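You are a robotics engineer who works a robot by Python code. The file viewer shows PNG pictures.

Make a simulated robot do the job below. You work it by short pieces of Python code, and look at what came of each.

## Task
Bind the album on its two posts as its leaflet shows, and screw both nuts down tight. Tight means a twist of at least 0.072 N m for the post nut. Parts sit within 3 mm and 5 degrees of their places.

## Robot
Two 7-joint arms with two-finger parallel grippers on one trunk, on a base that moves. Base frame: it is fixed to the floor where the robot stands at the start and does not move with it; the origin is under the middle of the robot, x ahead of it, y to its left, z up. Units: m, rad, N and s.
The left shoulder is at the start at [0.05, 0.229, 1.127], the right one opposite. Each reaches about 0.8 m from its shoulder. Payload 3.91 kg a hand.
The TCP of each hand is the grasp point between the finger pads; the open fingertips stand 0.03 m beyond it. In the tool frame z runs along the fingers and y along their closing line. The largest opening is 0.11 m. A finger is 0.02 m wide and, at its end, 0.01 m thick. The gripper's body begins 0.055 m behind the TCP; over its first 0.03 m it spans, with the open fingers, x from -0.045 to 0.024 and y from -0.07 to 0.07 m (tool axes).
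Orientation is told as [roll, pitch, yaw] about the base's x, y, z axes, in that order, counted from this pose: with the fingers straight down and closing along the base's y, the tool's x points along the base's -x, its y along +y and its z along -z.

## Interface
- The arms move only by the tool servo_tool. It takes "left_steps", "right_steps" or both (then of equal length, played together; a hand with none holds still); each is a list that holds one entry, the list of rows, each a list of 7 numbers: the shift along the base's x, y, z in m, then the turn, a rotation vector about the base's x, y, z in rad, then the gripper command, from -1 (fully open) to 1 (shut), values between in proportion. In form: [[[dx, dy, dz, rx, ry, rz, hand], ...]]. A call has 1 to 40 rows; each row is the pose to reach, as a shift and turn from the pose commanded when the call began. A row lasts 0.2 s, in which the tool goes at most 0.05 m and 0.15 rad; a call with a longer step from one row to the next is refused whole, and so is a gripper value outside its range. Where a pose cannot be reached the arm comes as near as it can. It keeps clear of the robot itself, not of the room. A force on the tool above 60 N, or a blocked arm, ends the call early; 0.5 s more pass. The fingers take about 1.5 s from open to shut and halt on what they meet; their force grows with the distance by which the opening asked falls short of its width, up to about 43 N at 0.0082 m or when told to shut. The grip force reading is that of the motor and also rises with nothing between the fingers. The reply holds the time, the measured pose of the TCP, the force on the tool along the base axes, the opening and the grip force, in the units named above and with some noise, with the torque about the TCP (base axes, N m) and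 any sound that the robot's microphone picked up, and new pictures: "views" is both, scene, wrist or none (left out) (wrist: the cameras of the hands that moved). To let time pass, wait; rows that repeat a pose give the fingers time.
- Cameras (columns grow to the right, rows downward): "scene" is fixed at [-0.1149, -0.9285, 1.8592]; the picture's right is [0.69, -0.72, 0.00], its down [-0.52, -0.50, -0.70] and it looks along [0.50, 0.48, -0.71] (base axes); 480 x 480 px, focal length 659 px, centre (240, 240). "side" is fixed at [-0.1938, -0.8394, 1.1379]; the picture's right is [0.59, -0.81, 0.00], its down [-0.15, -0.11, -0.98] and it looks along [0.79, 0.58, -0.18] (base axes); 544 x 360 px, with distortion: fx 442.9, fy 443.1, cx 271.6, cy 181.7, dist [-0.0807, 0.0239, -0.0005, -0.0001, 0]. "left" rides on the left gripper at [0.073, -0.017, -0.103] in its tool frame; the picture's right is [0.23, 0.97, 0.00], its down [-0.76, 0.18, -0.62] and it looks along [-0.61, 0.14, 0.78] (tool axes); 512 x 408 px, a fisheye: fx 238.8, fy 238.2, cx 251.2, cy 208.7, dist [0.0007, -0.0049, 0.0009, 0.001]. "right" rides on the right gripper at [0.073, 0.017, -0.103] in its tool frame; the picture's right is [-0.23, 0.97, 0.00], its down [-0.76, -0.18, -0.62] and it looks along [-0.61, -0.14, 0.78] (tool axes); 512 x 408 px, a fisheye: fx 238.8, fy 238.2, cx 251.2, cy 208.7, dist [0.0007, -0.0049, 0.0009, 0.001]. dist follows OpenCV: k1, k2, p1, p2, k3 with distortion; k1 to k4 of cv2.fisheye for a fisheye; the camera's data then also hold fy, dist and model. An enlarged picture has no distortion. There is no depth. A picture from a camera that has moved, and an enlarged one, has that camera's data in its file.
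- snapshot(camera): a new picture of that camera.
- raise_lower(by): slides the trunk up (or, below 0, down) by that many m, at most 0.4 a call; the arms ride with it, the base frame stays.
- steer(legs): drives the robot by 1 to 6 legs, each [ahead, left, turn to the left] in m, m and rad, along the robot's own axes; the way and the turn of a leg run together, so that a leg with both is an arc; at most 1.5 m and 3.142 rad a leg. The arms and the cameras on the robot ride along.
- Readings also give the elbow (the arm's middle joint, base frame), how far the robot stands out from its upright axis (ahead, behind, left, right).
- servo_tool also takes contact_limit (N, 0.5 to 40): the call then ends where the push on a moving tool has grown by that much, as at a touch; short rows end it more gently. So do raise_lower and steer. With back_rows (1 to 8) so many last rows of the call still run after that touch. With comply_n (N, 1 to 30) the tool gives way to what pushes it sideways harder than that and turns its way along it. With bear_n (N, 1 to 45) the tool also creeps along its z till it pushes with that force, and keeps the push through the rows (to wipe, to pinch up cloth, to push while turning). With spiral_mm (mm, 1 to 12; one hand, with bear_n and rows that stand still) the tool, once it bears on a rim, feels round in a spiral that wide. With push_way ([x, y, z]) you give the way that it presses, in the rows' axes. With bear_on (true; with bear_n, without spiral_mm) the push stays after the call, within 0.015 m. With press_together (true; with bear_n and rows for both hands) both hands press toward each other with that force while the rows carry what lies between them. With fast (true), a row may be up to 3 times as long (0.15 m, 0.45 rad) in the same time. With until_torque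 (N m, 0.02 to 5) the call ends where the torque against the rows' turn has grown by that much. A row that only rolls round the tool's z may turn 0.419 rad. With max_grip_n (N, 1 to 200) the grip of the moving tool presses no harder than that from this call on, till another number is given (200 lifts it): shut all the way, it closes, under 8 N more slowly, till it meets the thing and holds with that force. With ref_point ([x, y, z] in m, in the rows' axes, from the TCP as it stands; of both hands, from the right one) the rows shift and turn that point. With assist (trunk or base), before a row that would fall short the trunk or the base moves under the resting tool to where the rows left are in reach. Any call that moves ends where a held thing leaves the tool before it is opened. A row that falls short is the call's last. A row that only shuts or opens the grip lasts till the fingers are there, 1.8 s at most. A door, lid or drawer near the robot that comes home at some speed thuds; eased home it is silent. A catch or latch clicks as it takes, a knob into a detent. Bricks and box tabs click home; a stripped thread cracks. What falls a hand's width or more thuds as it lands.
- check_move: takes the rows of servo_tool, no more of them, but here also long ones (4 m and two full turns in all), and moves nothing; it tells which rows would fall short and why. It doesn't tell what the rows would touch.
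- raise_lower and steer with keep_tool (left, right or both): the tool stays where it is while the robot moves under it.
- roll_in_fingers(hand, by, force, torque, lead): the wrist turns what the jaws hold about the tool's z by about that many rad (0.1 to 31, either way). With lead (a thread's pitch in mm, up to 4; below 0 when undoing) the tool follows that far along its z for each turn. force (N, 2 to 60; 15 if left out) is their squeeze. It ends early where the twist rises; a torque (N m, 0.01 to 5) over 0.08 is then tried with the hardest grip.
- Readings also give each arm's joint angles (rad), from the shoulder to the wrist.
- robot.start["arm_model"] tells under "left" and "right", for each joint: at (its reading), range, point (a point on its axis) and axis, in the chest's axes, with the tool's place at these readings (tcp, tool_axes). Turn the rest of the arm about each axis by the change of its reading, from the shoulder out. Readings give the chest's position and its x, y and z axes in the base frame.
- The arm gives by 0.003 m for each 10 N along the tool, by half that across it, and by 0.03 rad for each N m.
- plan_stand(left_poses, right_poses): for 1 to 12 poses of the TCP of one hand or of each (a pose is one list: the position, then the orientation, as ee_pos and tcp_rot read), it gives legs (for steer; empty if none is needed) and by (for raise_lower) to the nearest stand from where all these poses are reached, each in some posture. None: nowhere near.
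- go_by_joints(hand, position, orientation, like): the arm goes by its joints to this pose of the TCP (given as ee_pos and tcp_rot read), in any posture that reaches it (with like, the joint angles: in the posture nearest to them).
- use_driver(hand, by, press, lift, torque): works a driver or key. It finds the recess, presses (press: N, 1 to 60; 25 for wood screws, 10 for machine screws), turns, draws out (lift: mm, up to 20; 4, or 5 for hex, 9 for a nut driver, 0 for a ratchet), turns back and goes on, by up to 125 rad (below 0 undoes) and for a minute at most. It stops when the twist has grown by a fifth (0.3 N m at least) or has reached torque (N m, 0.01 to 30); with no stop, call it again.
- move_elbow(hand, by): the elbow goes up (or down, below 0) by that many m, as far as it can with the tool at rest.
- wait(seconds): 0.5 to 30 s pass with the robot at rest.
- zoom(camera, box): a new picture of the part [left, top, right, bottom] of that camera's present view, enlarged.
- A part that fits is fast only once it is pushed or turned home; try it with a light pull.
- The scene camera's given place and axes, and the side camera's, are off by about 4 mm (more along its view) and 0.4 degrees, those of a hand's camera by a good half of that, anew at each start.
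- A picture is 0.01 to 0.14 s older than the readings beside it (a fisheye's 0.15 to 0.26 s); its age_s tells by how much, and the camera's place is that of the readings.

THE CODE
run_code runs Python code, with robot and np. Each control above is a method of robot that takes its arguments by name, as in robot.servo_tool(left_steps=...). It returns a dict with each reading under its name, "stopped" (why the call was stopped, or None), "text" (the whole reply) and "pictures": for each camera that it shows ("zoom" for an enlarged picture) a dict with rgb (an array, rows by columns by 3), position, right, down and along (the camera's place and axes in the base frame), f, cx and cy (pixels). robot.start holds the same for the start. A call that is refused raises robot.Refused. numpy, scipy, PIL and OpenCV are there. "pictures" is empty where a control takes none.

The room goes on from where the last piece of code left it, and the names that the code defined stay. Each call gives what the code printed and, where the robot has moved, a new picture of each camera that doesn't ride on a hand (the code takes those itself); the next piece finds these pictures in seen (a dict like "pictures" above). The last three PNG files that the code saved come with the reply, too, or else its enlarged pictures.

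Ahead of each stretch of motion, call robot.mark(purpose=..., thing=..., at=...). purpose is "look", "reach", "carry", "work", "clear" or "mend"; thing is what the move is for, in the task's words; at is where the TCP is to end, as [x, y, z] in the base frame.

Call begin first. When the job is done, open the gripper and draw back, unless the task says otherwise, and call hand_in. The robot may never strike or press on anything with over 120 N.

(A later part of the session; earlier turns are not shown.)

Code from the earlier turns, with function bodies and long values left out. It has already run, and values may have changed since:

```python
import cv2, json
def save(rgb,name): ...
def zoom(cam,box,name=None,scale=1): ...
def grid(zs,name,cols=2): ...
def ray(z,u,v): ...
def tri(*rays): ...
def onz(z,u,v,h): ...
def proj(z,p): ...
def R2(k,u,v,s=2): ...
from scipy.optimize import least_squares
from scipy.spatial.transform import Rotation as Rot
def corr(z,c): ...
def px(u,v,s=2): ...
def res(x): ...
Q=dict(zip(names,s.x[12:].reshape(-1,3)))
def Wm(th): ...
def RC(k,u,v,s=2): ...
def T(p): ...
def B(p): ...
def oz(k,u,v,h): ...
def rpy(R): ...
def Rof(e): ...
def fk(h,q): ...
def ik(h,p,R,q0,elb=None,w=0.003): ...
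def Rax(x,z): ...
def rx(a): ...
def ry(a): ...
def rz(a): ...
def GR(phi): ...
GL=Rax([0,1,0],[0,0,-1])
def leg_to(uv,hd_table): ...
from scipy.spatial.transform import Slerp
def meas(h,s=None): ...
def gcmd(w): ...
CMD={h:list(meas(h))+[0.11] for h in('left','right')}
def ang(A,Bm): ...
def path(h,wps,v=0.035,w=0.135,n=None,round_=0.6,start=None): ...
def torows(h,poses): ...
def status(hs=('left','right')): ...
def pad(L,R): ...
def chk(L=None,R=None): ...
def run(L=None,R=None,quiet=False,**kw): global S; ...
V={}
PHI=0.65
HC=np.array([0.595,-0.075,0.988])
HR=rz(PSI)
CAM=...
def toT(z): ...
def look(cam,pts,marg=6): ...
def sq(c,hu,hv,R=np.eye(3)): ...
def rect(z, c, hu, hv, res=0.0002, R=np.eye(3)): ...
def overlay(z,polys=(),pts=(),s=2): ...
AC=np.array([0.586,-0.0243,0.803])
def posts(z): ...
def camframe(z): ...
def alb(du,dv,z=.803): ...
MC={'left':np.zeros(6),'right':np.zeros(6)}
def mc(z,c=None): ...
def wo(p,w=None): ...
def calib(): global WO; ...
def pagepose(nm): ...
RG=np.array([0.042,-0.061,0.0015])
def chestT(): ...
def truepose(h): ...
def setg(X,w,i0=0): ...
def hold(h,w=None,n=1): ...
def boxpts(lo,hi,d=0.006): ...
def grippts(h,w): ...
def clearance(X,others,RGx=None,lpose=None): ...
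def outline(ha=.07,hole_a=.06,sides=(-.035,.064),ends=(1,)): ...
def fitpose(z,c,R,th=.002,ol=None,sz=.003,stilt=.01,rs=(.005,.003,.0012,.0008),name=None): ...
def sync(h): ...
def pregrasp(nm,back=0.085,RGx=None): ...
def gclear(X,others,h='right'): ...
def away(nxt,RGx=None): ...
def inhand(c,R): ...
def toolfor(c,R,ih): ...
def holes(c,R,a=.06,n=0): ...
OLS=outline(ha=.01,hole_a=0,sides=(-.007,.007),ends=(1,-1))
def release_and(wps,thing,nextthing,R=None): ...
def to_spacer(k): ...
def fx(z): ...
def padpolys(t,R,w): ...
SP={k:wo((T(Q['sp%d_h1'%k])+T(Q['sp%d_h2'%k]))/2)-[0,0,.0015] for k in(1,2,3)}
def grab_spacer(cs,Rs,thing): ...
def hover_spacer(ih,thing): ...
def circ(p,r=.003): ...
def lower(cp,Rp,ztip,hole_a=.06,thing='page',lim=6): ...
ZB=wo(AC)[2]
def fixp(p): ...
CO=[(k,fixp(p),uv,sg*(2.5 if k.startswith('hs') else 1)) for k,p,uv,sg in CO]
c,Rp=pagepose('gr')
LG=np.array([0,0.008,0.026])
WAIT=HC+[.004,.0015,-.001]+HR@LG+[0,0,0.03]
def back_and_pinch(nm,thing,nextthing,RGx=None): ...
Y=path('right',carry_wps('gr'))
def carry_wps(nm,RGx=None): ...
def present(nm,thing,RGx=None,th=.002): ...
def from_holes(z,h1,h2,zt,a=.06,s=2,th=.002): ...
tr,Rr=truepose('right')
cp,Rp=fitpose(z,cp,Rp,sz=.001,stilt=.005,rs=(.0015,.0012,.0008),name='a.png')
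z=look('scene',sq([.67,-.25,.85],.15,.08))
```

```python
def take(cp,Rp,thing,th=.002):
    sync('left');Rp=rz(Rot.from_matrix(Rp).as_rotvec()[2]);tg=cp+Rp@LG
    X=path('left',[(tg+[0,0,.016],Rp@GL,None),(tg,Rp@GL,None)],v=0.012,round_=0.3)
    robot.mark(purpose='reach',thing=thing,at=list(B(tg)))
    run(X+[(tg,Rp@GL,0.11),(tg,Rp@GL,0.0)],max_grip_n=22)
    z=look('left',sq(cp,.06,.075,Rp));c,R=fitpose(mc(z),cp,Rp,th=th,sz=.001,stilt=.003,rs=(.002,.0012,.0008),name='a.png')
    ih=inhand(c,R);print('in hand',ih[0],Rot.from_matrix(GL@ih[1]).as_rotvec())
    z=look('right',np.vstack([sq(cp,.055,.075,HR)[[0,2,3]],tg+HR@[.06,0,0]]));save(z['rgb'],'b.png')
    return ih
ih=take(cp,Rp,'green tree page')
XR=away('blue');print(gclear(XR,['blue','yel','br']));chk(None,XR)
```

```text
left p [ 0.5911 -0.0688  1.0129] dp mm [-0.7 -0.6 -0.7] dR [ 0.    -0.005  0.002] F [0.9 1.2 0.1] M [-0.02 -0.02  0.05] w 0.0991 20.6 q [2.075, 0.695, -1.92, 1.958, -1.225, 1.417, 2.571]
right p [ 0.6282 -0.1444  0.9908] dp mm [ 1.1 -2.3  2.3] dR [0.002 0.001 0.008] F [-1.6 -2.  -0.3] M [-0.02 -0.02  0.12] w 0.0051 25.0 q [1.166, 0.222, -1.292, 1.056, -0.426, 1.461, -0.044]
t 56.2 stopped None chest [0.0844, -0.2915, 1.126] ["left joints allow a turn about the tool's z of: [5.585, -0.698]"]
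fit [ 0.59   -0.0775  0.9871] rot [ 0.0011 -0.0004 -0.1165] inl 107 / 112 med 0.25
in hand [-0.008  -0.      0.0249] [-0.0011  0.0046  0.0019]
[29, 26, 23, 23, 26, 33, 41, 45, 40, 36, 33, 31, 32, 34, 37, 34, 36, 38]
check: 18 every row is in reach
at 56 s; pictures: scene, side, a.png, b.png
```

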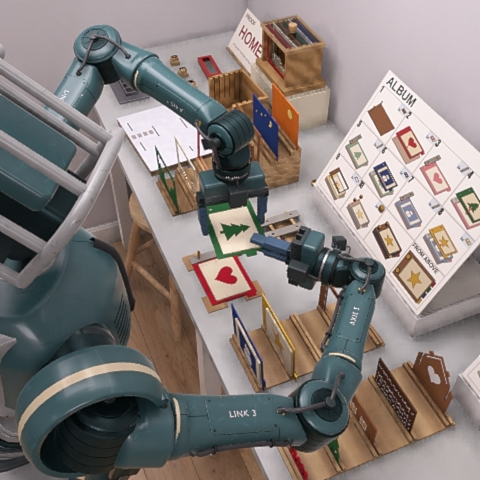

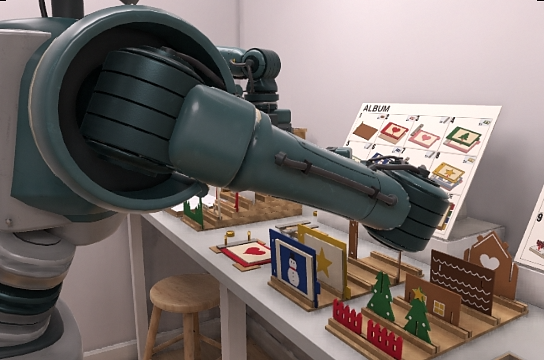

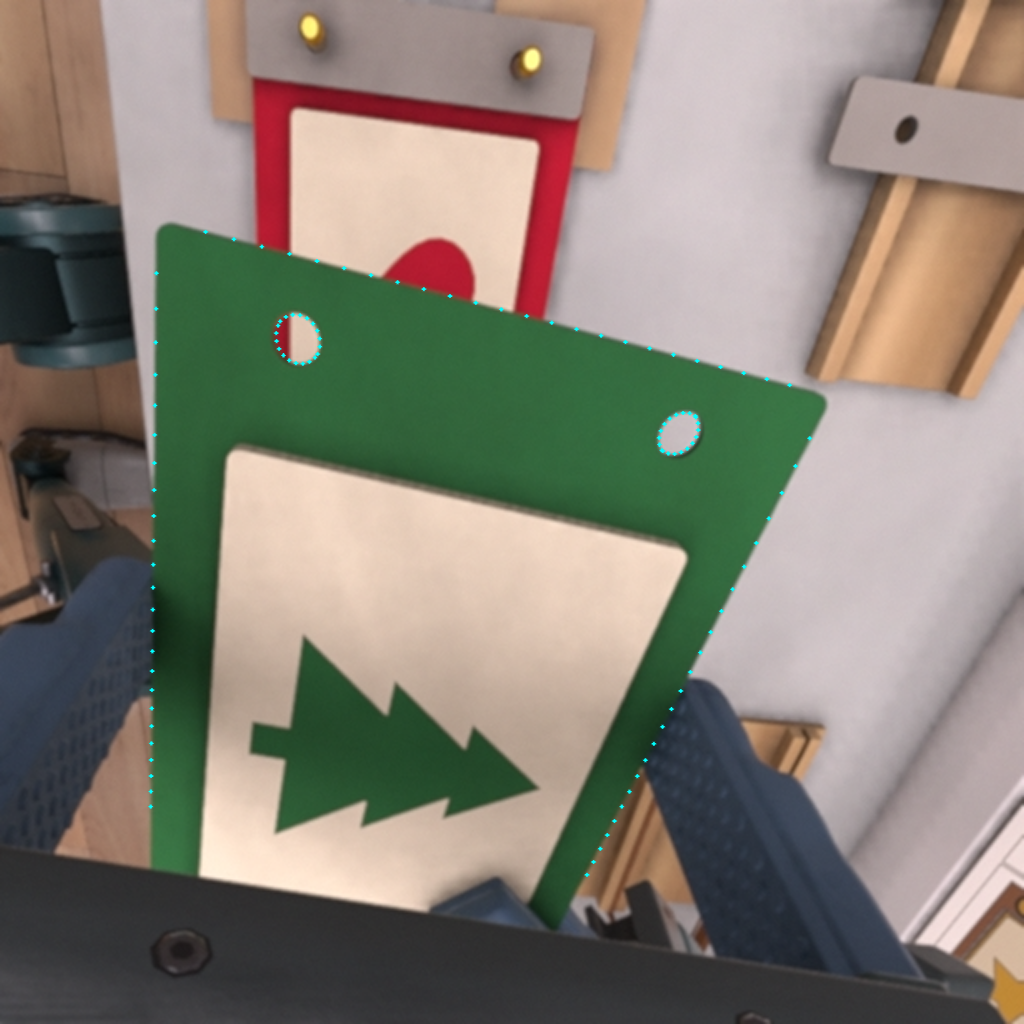

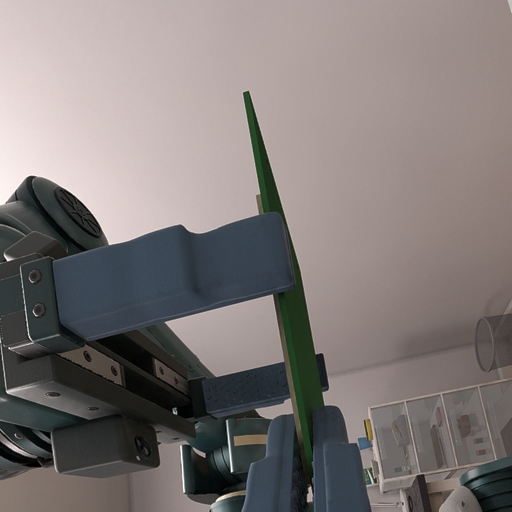

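```python
PM=np.array([0.5829,0.0346,0.832]);RA=rz(-0.001)
def post2(z=None): return np.array([PM+RA@[s*.03,0,0 if z is None else z-PM[2]] for s in(-1,1)])
def hover_page(ih,XR,thing,th=.002):
    ih=(ih[0],GL.T);sync('left')
    th_,Rh=toolfor(PM-RA@[0,.06,0]+[0,0,.004+th/2],RA,ih)
    XL=hold('left',n=5)+path('left',[(th_+[0,-0.002,0.035],Rh,None),(th_,Rh,None,.4)])
    XL=XL+[XL[-1]]*2
    t=chk(XL,XR)
    assert 'every row' in t
    robot.mark(purpose='carry',thing=thing,at=list(B(th_)))
    run(XL,XR)
    tl,Rl=truepose('left');print('off',(tl-th_)*1e3,Rot.from_matrix(Rl@GL.T).as_rotvec())
    cp=tl+Rl@ih[0];Rp=Rl@ih[1]
    z=look('left',sq(cp+[0,.02,0],.056,.056,Rp));cp,Rp=fitpose(mc(z),cp,Rp,th=th,sz=.001,stilt=.003,rs=(.0012,.001,.0008),name='a.png')
    print('holes-posts mm',(holes(cp,Rp)-post2())*1e3)
    V['pa'],V['pb']=zs=[look('left',sq(p,.008,.008),2) for p in post2()]
    grid([{'rgb':overlay(mc(z),[circ(p,.002) for p in post2()]+[circ(p,.0033) for p in holes(cp,Rp,n=th/2)],[],1)} for z in zs],'b.png')
    return cp,Rp
cp,Rp=hover_page(ih,XR,'green tree page')
```

```text
check: 18 every row is in reach
left p [ 0.5842 -0.0158  0.8638] dp mm [1.3 1.6 1.9] dR [-0.003  0.004 -0.002] F [-0.8 -0.1  0.3] M [ 0.01 -0.02  0.01] w 0.0991 20.5 q [1.829, 0.808, -2.136, 2.004, -1.557, 1.155, 2.658]
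right p [ 0.5381 -0.3627  0.966 ] dp mm [1.5 1.4 1.5] dR [-0.003  0.002  0.006] F [0.  0.4 0.7] M [ 0.02 -0.01 -0.01] w 0.0279 0.0 q [1.251, 1.229, -1.26, 2.337, -1.391, 1.045, -0.517]
t 60.7 stopped None chest [0.0849, -0.2918, 1.1265] ["left joints allow a turn about the tool's z of: [5.585, -0.349]", "right joints allow a turn about the tool's z of: [3.491, -2.443]"]
off [2.1121 1.8769 1.5496] [-0.001   0.0047 -0.0029]
fit [ 0.5848 -0.0235  0.8384] rot [ 0.0004  0.0044 -0.0009] inl 97 / 112 med 0.29
holes-posts mm [[1.933  1.9184 6.5746]
 [1.9324 1.9272 6.3087]]
at 61 s; pictures: scene, side, a.png, b.png
```

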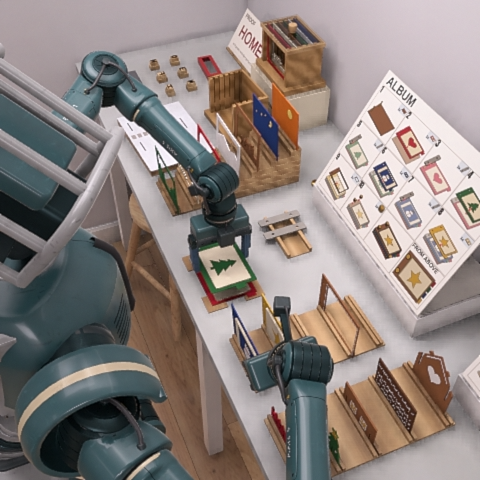

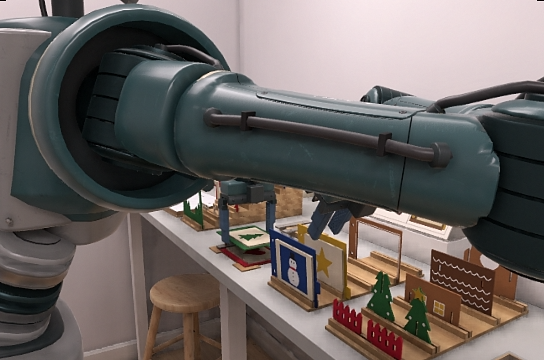

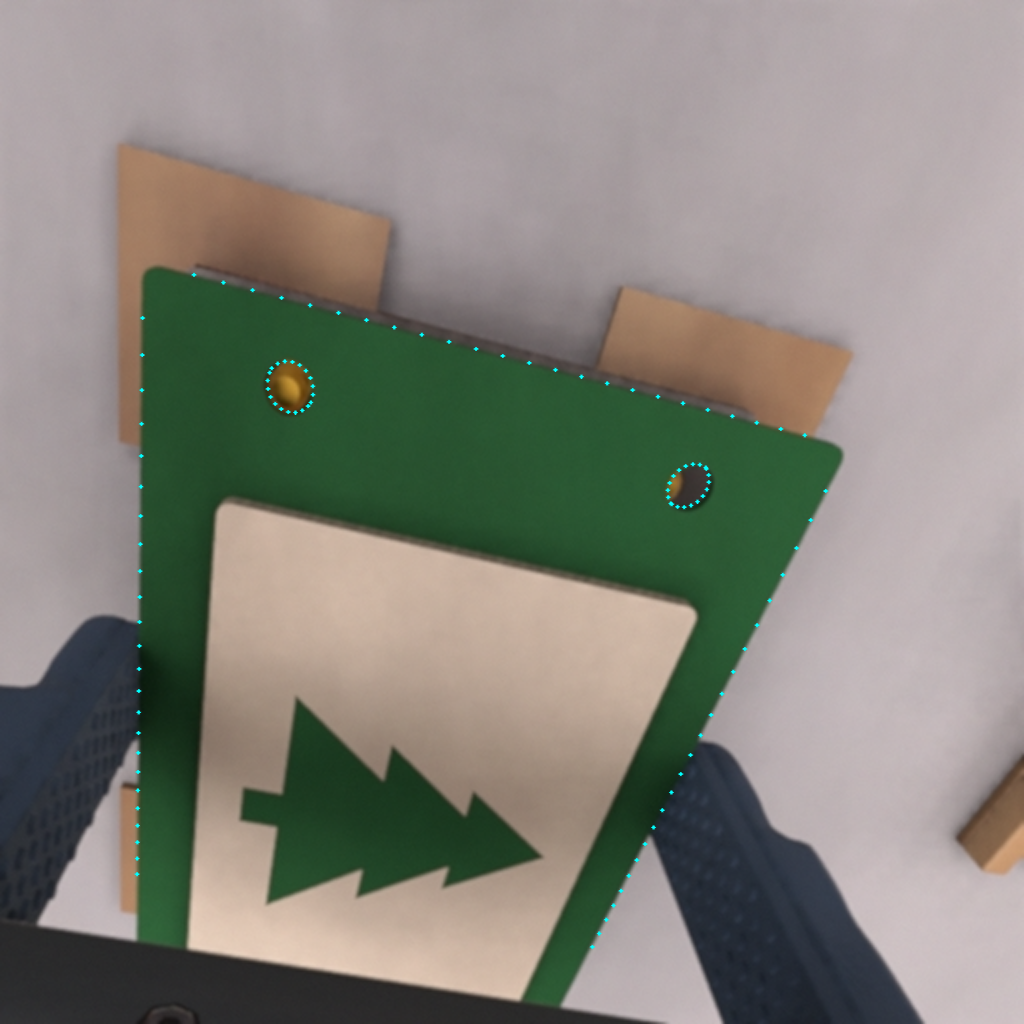

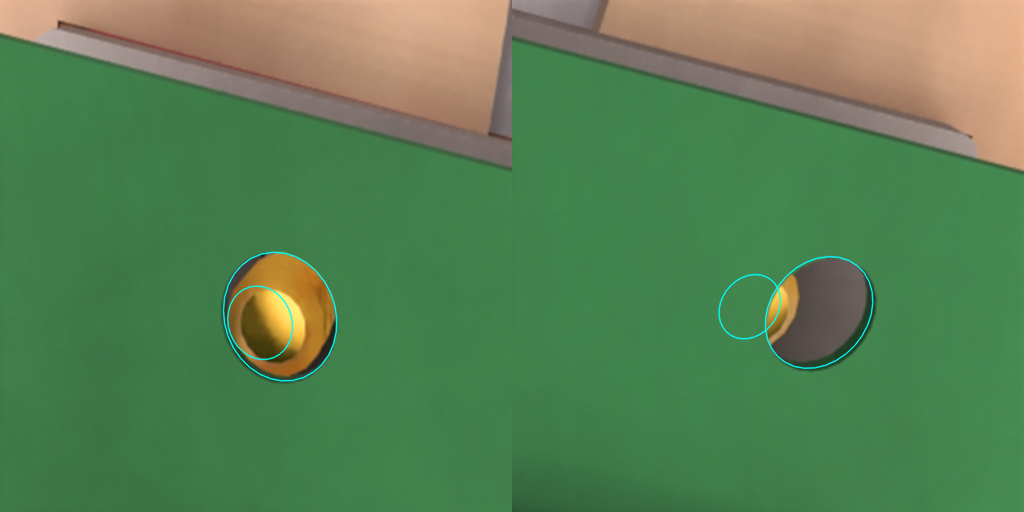

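```python
def lower(d,ztip,thing,dyaw=0,lim=9):
    p,R0=sync('left');R1=rz(dyaw)@R0
    t1=p+[d[0]*1e-3,d[1]*1e-3,-0.0015];t2=t1*[1,1,0]+[0,0,ztip+.03]
    zs_=[t1[2],t1[2]-.002,t1[2]-.0045,t1[2]-.007];n=max(1,int(np.ceil((zs_[-1]-t2[2])/0.004)))
    zs_=[z for z in zs_ if z>t2[2]];zs_+=list(np.linspace(zs_[-1],t2[2],n+1)[1:])
    X=[(t1*[1,1,0]+[0,0,z],R1,0.0) for z in zs_]
    robot.mark(purpose='carry',thing=thing,at=list(B(t2)))
    run(X,contact_limit=lim,comply_n=2)
    tl,Rl=truepose('left');print(tl,'off',(tl-t2)*1e3,Rot.from_matrix(Rl@GL.T).as_rotvec())
    zs=[look('left',sq(p,.008,.008),2) for p in post2(.82)]
    grid(zs,'b.png');save(overlay(look('side',sq(wo(AC)+[0,0,.01],.06,.08))),'c.png')
    return abs(tl[2]-t2[2])<0.003
okk=lower((-1.4,-1.9),ZB+.0034,'green tree page')
```

```text
left p [ 0.5828 -0.0169  0.8435] dp mm [0. 0. 0.] dR [0. 0. 0.] F [-0.4 -0.7  0.4] M [ 0.01  0.01 -0.02] w 0.0991 21.1 q [1.782, 0.789, -2.15, 1.993, -1.611, 1.122, 2.688]
right p [ 0.5379 -0.3629  0.9661] dp mm [1.3 1.2 1.6] dR [-0.002  0.006  0.005] F [0.3 0.2 0.2] M [-0.    0.01  0.01] w 0.0279 0.1 q [1.251, 1.229, -1.26, 2.335, -1.388, 1.045, -0.517]
t 63.0 stopped stopped in row 9 (left hand): the force on the tool changed by as much as was asked; the commanded pose now lies on the row's line, as far along as the tool got chest [0.0847, -0.2918, 1.1264] ["left joints allow a turn about the tool's z of: [5.585, -0.175]", "stopped in row 9 (left hand): the force on the tool changed by as much as was asked; the commanded pose now lies on the row's line, as far along as the tool got"]
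[ 0.5835 -0.0178  0.8424] off [-0.1068 -0.3669  6.8831] [ 0.0054  0.     -0.0012]
at 63 s; pictures: scene, side, b.png, c.png
```

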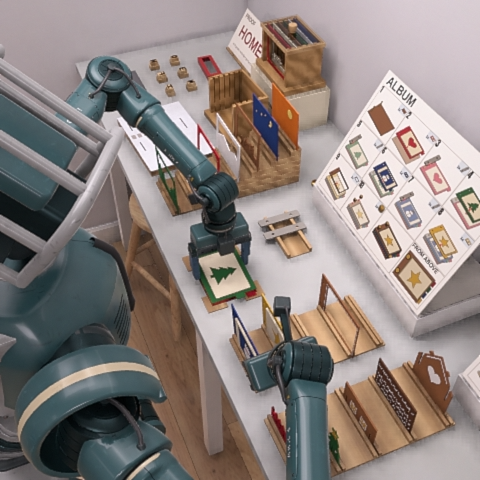

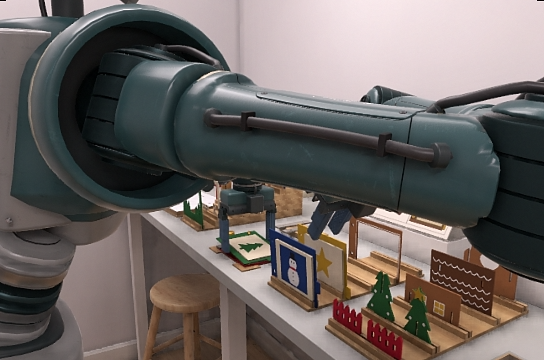

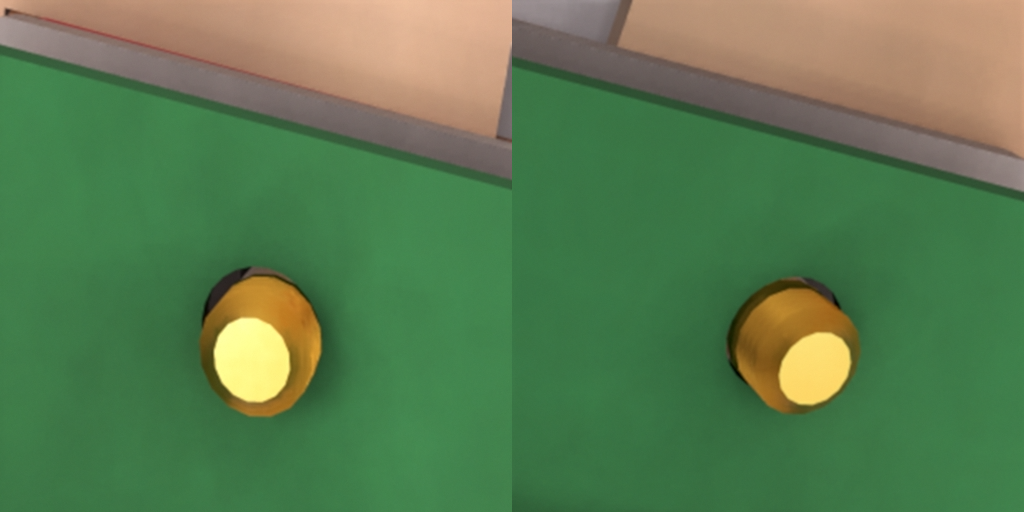

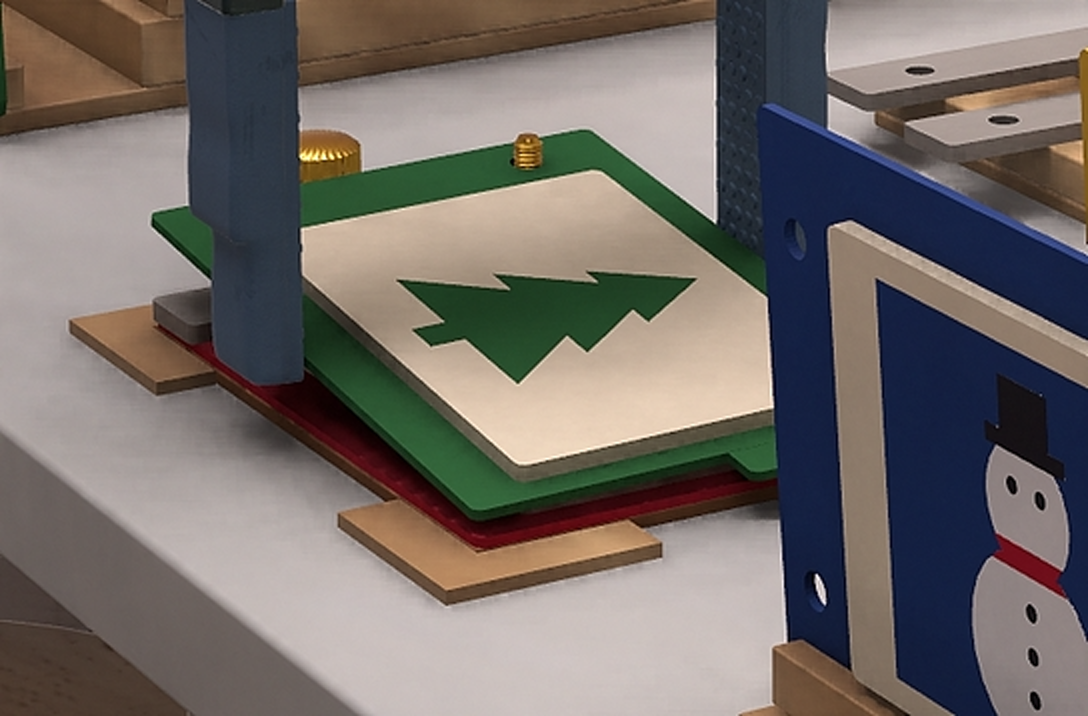

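```python
p,R0=sync('left')
robot.mark(purpose='clear',thing='green tree page',at=list(B(p)))
run([(p,R0,0.11)]*2)
def sideview(name='c.png'): save(overlay(look('side',sq(wo(AC)+[0,0,.01],.06,.08))),name)
sideview()
```

```text
left p [ 0.5827 -0.0168  0.8434] dp mm [-0.8  1.   1. ] dR [-0.002 -0.     0.   ] F [ 0.4 -0.  -0.2] M [-0.01 -0.06 -0.01] w 0.1098 0.1 q [1.78, 0.789, -2.15, 1.993, -1.613, 1.122, 2.69]
right p [ 0.538  -0.3628  0.9662] dp mm [1.5 1.2 1.7] dR [-0.002  0.006  0.005] F [0.  0.7 0.2] M [ 0.    0.02 -0.01] w 0.0279 0.0 q [1.253, 1.229, -1.26, 2.335, -1.388, 1.045, -0.517]
t 63.7 stopped None chest [0.0848, -0.2918, 1.1265] ["left joints allow a turn about the tool's z of: [5.585, -0.175]"]
at 64 s; pictures: scene, side, c.png
```

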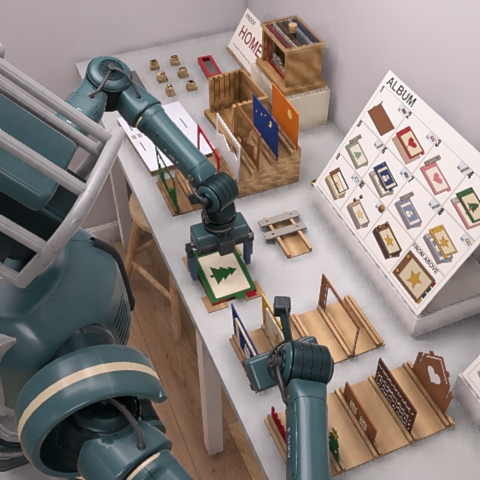

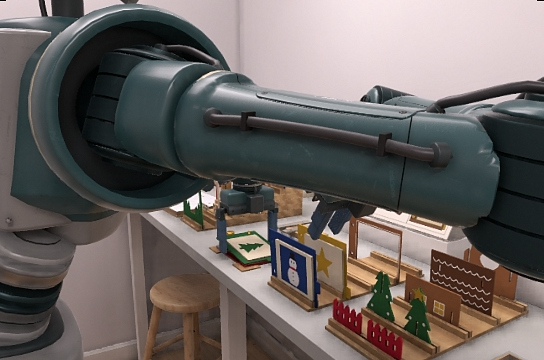

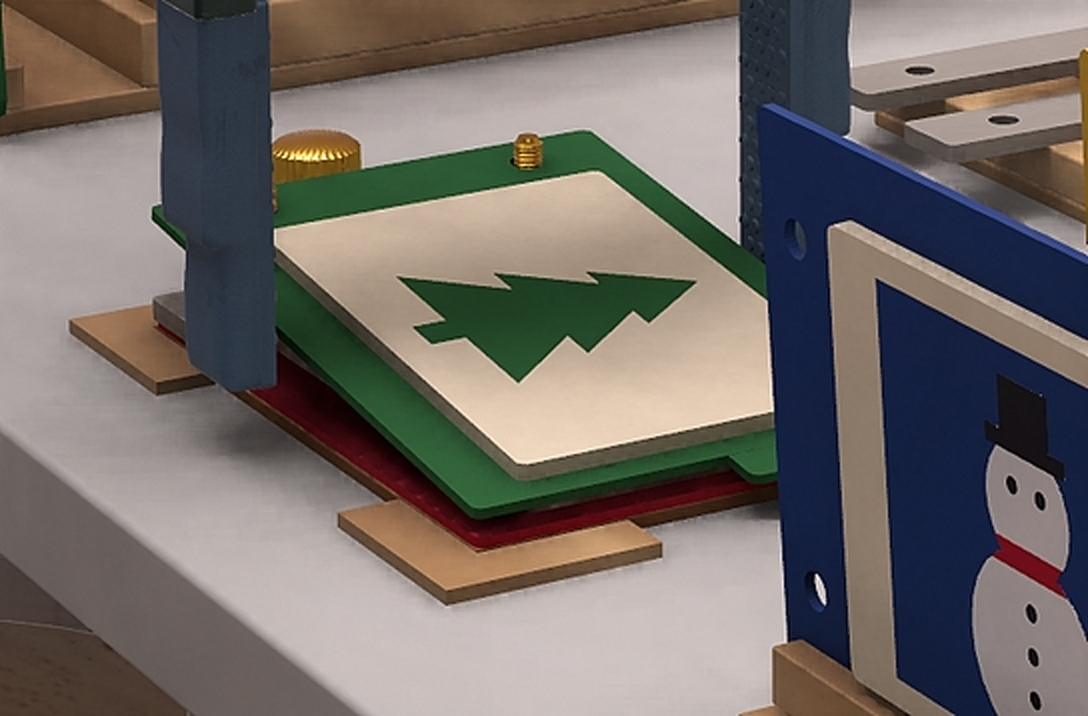

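```python
zs=[look('left',sq(p,.008,.008),2) for p in post2(.826)];V['ka'],V['kb']=zs
save(overlay(zs[0]),'a.png');save(overlay(zs[1]),'b.png')
z=look('right',post2(.82),15);save(overlay(z),'c.png');print(truepose('left'))
```

```text
Traceback (most recent call last):
  File "code44", line 4, in <module>
    z=look('right',post2(.82),15);save(overlay(z),'c.png');print(truepose('left'))
  File "code15", line 18, in look
    r=robot.zoom(camera=cam,box=box);z=r['pictures']['zoom']
Refused: -11 is not a number from 0 to 408
at 64 s; pictures: a.png, b.png
```

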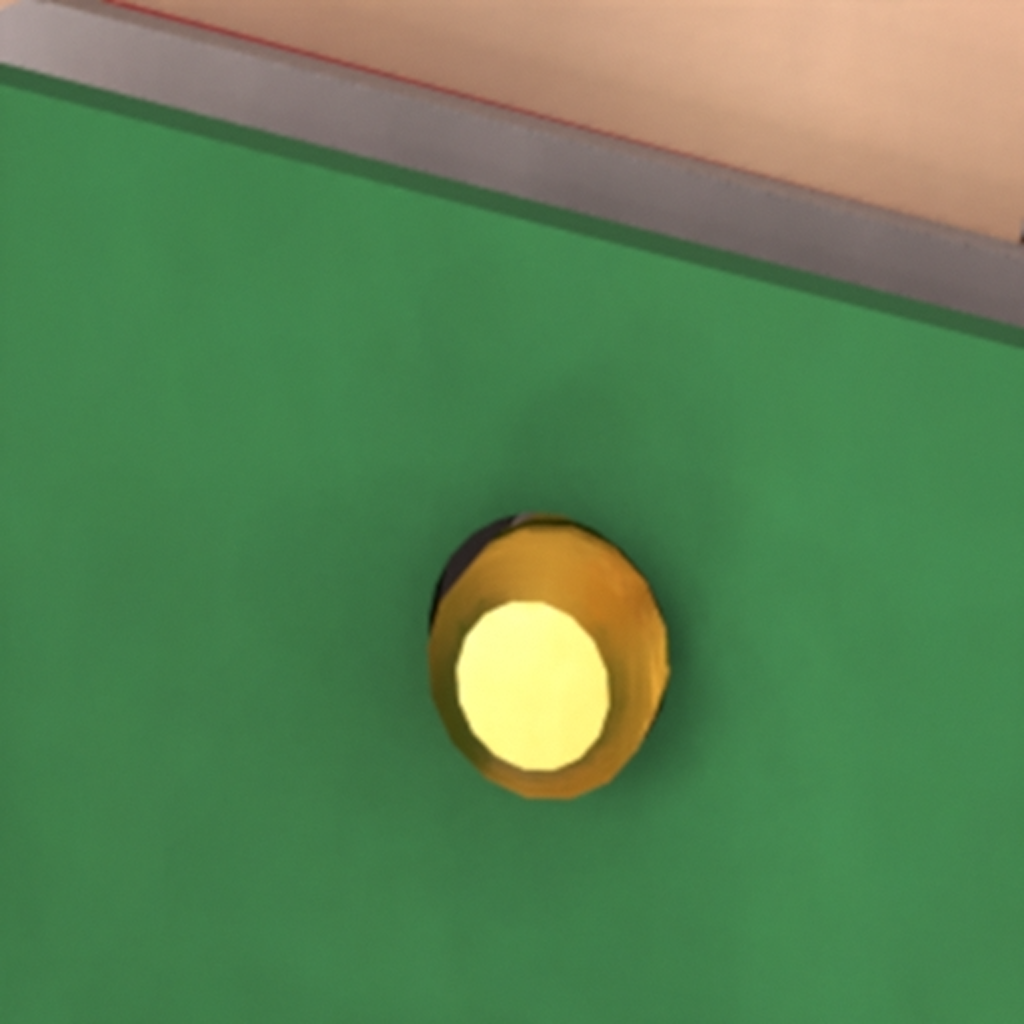

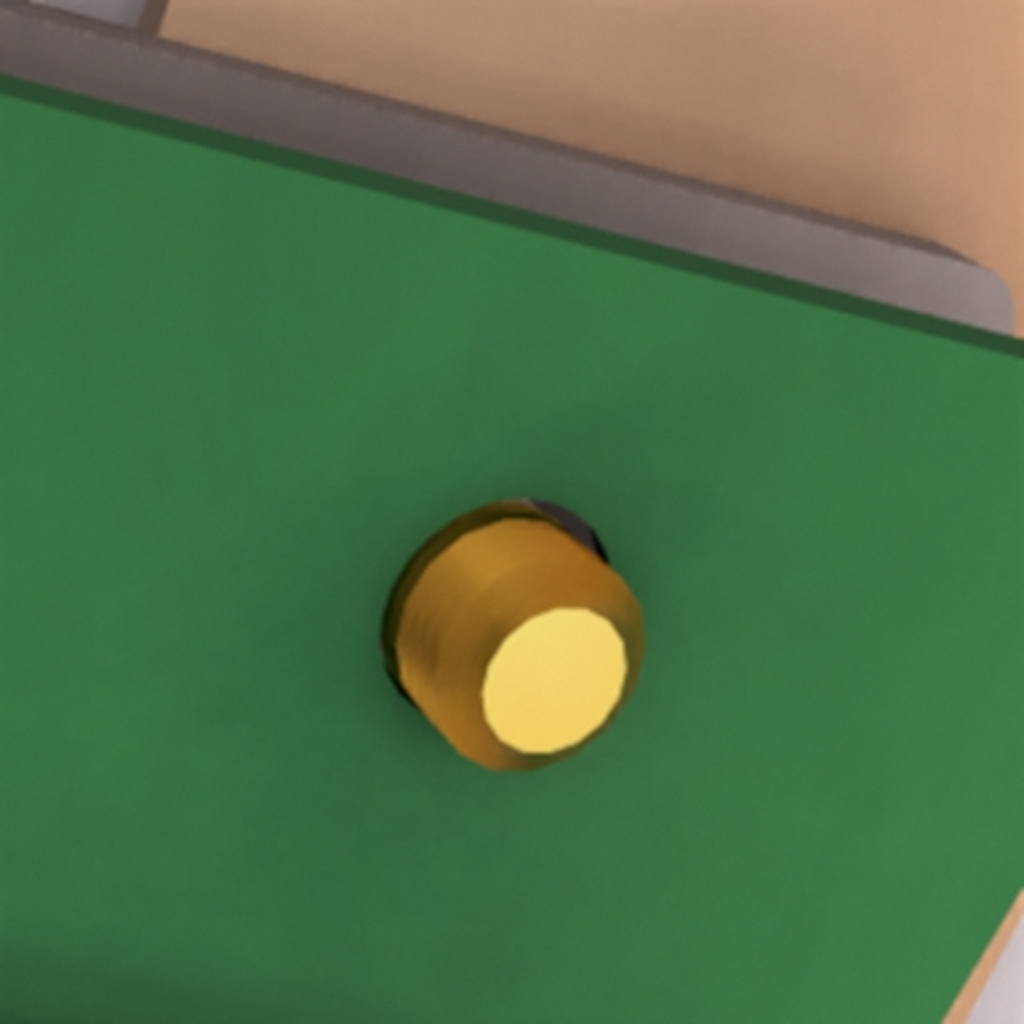

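```python
def circfit(z,pts,h,r=None,s=2):
    P_=np.array([onz(z,*px(*p,s),h)[:2] for p in pts])
    s_=least_squares(lambda x:np.linalg.norm(P_-x[:2],axis=1)-(r or x[2]),list(P_.mean(0)+[.001,-.002])+[.003],x_scale=.001)
    return s_.x
for k,top,rim in(('ka',(533,686),[(430,620),(440,578),(470,538),(515,516),(560,515),(597,528)]),('kb',(554,680),[(400,692),(382,645),(395,585),(440,530),(520,498),(575,515),(606,555)])):
    z=mc(V[k]);pt=onz(z,*px(*top),.832);c=circfit(z,rim,.8265,.0033);print(pt,c,(c[:2]-pt[:2])*1e3)
tl,Rl=truepose('left');print(tl)
z=look('left',sq([.583,-.005,.818],.056,.056));c,R=fitpose(mc(z),[.583,-.0245,.8172],rx(.14),sz=.003,stilt=.05,rs=(.002,.001,.0008),name='a.png');print(holes(c,R))
```

```text
[0.5537 0.0339 0.832 ] [0.5535 0.0338 0.003 ] [-0.2252 -0.0826]
[0.6133 0.0336 0.832 ] [0.6131 0.0339 0.003 ] [-0.1966  0.2344]
[ 0.5835 -0.0178  0.8424]
fit [ 0.5837 -0.0256  0.8168] rot [0.1322 0.0095 0.0015] inl 86 / 112 med 0.21
[[0.5536 0.0339 0.825 ]
 [0.6136 0.034  0.8244]]
at 64 s; pictures: a.png
```

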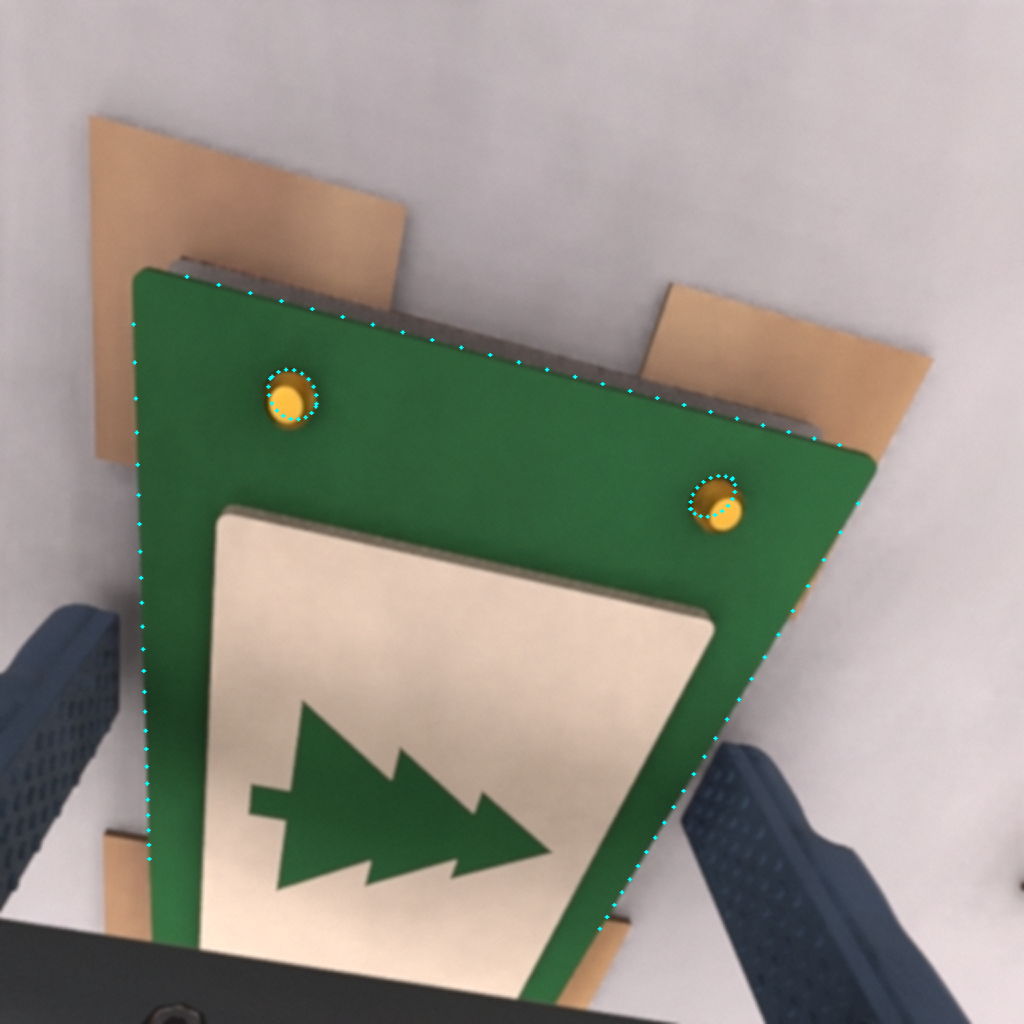

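```python
p,R0=sync('left')
t2=p*[1,1,0]+[0.0002,-0.0012,ZB+.0032+.03]
robot.mark(purpose='mend',thing='green tree page',at=list(B(t2)))
run([(p,R0,0.0)],max_grip_n=15)
X=[(p+d,R0,0.0) for d in np.array([[.0002,-.0006,-.0005],[.0002,-.001,-.0015],[.0002,-.0011,-.004]])]+[(t2,R0,0.0)]*2
run(X,contact_limit=9)
tl,Rl=truepose('left');print(tl,'off',(tl-t2)*1e3,Rot.from_matrix(Rl@GL.T).as_rotvec())
grid([look('left',sq(p,.008,.008),2) for p in post2(.82)],'b.png');sideview()
```

```text
left p [ 0.5827 -0.0168  0.8434] dp mm [-0.7  1.   1. ] dR [-0.002 -0.     0.   ] F [ 0.7 -0.4  0.2] M [ 0.02 -0.05 -0.03] w 0.0993 11.9 q [1.78, 0.789, -2.15, 1.993, -1.613, 1.122, 2.69]
right p [ 0.538  -0.3628  0.9662] dp mm [1.4 1.2 1.7] dR [-0.002  0.006  0.005] F [0.3 0.1 0.1] M [0.   0.02 0.01] w 0.0279 0.0 q [1.253, 1.229, -1.26, 2.335, -1.388, 1.045, -0.517]
t 65.0 stopped None chest [0.0848, -0.2918, 1.1265] ["left joints allow a turn about the tool's z of: [5.585, -0.175]"]
left p [ 0.5841 -0.0195  0.8422] dp mm [0. 0. 0.] dR [0. 0. 0.] F [ 0.  -0.5  0.5] M [-0.01  0.02  0.01] w 0.0993 11.9 q [1.777, 0.785, -2.147, 1.988, -1.613, 1.124, 2.69]
right p [ 0.538  -0.3628  0.9661] dp mm [1.5 1.2 1.6] dR [-0.002  0.006  0.005] F [-1.4 -0.2 -0.6] M [ 0.01  0.01 -0.02] w 0.0279 0.0 q [1.253, 1.229, -1.26, 2.335, -1.388, 1.045, -0.517]
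t 66.6 stopped stopped in row 5 (left hand): the force on the tool changed by as much as was asked; the commanded pose now lies on the row's line, as far along as the tool got chest [0.085, -0.2918, 1.1264] ["left joints allow a turn about the tool's z of: [5.585, -0.175]", "stopped in row 5 (left hand): the force on the tool changed by as much as was asked; the commanded pose now lies on the row's line, as far along as the tool got"]
[ 0.5848 -0.0177  0.8408] off [1.118 1.295 5.429] [ 0.0058  0.0016 -0.0004]
at 67 s; pictures: scene, side, b.png, c.png
```

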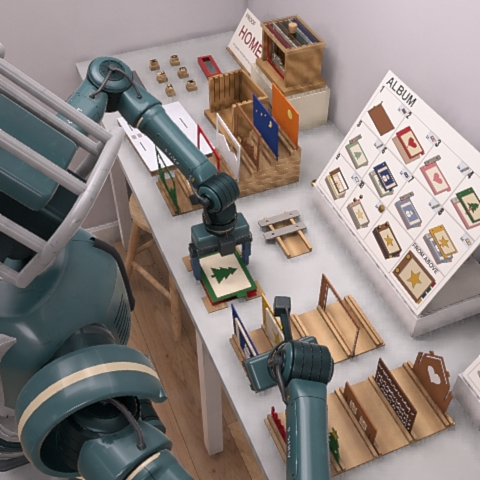

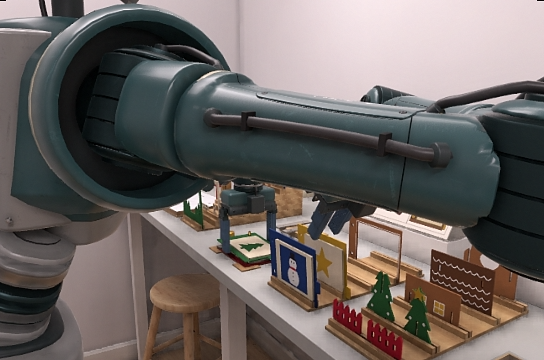

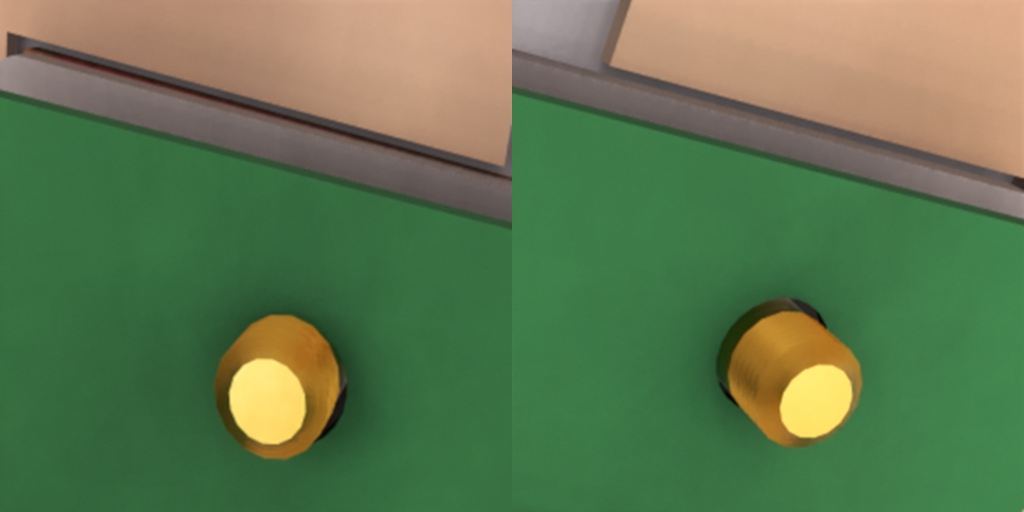

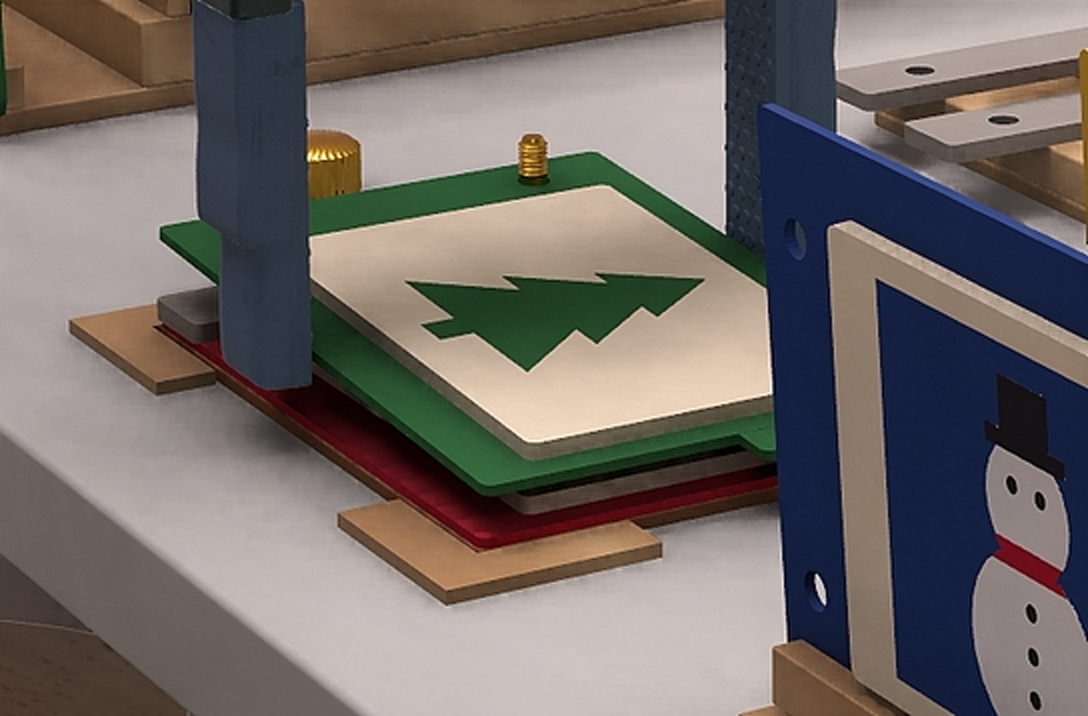

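```python
p,R0=sync('left')
robot.mark(purpose='clear',thing='green tree page',at=list(B(p)))
run([(p,R0,0.11)]*2)
sideview()
z=look('side',[post2(.827)[1]],10);save(overlay(z),'a.png')
```

```text
left p [ 0.5841 -0.0195  0.8422] dp mm [-0.7 -1.8  1.4] dR [-0.003 -0.002 -0.001] F [-0.4  0.2  0.7] M [ 0.   -0.05  0.02] w 0.1098 0.1 q [1.775, 0.785, -2.147, 1.988, -1.613, 1.124, 2.69]
right p [ 0.538  -0.3628  0.9662] dp mm [1.5 1.2 1.7] dR [-0.002  0.006  0.005] F [0.7 0.2 0.8] M [ 0.02 -0.    0.03] w 0.0279 0.0 q [1.253, 1.229, -1.26, 2.335, -1.388, 1.045, -0.517]
t 67.3 stopped None chest [0.0848, -0.2918, 1.1265] ["left joints allow a turn about the tool's z of: [5.585, -0.175]"]
at 67 s; pictures: scene, side, c.png, a.png
```

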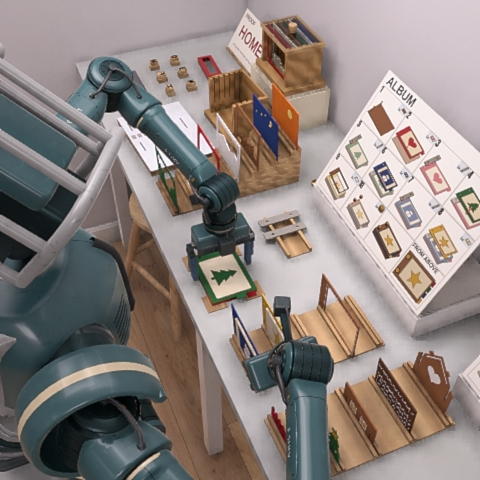

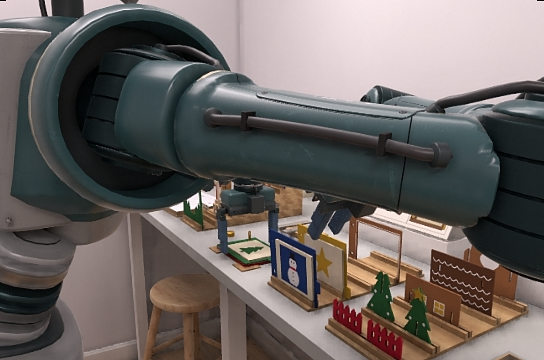

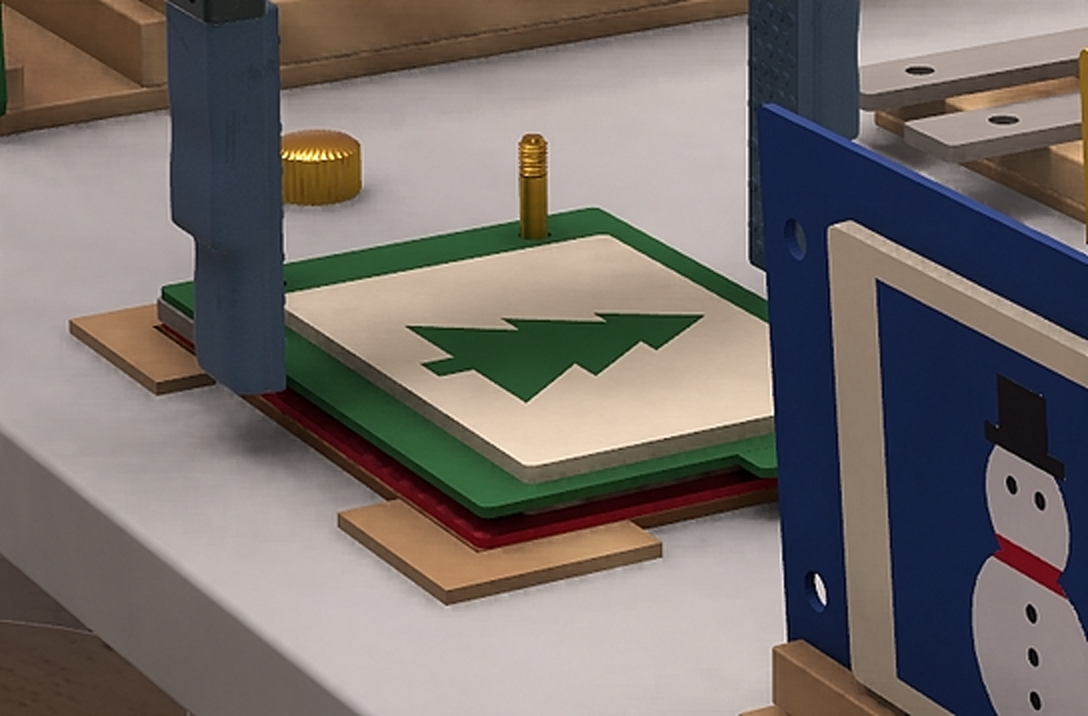

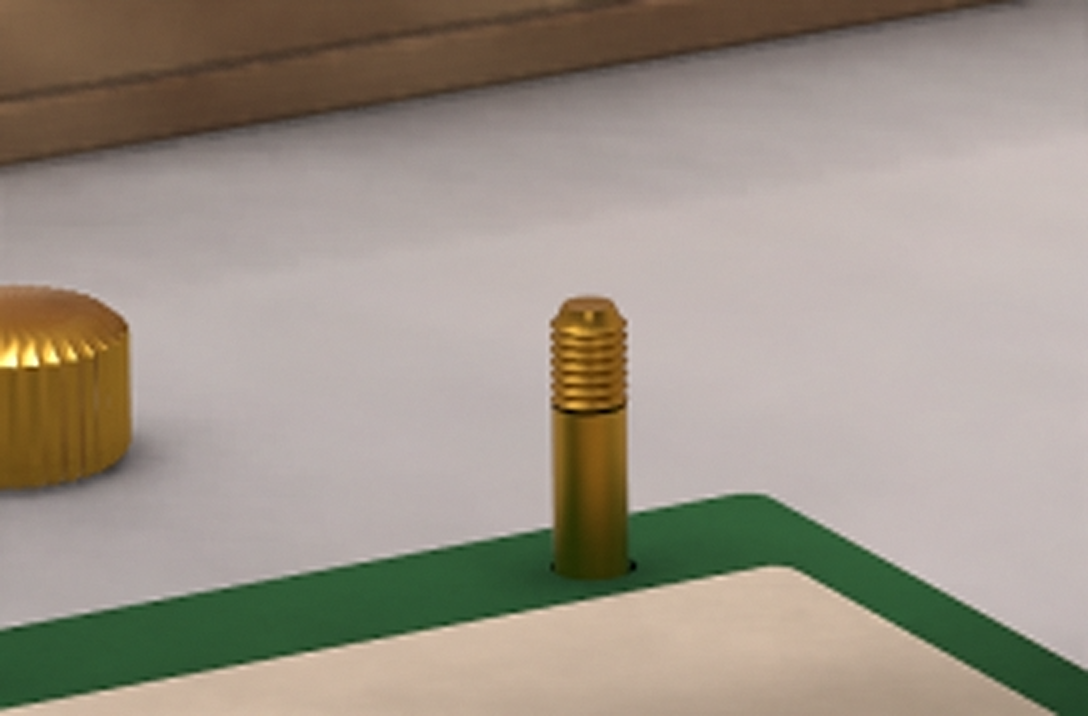

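```python
def goto_spacer(k,thing,R=None):
    p,R0=CMD['left'][:2];R=RA@GL if R is None else R
    X=path('left',[(p*[1,1,0]+[0,0,0.876],R0,None,.6),(SP[k]*[1,1,0]+[-.02,0,0.876],R,None),(SP[k]+[0,0,0.044],R,None,.6)])
    robot.mark(purpose='reach',thing=thing,at=list(B(SP[k]+[0,0,.026])))
    run(X+[X[-1]]*2)
    z=look('left',sq(SP[k],.058,.018));V['sp']=z;print(SP[k],truepose('left')[0])
    return fitpose(mc(z),SP[k],RA,th=.0036,ol=OLS,sz=.001,stilt=.003,rs=(.002,.0012,.001,.0008),name='a.png')
cs,Rs=goto_spacer(2,'second spacer')
sideview('b.png')
t,R=truepose('left')
z=look('scene',sq([.8,.15,.93],.11,.07));V['gap_s']=fx(z);V['gap_pose']=(t,R)
save(overlay(fx(z),[],[t+R@CAM['left']['p']]),'c.png')
```

```text
left p [0.7591 0.032  0.8604] dp mm [ 0.2 -0.6  0.8] dR [-0.002 -0.002  0.001] F [ 0.  -0.1  0. ] M [-0.02 -0.01  0.01] w 0.1098 0.0 q [1.656, 0.534, -2.014, 1.141, -1.326, 1.241, 2.07]
right p [ 0.538  -0.3628  0.9661] dp mm [1.4 1.2 1.6] dR [-0.002  0.006  0.005] F [-0.3 -0.7 -0.5] M [ 0.03 -0.01  0.01] w 0.0279 0.1 q [1.251, 1.229, -1.262, 2.335, -1.389, 1.045, -0.517]
t 70.0 stopped None chest [0.0848, -0.2918, 1.127] ["left joints allow a turn about the tool's z of: [5.061, -0.873]"]
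[0.759  0.0325 0.8156] [0.7598 0.0312 0.8603]
fit [0.7589 0.0319 0.8152] rot [-0.0003  0.     -0.0038] inl 128 / 136 med 0.27
at 70 s; pictures: scene, side, a.png, b.png, c.png
```

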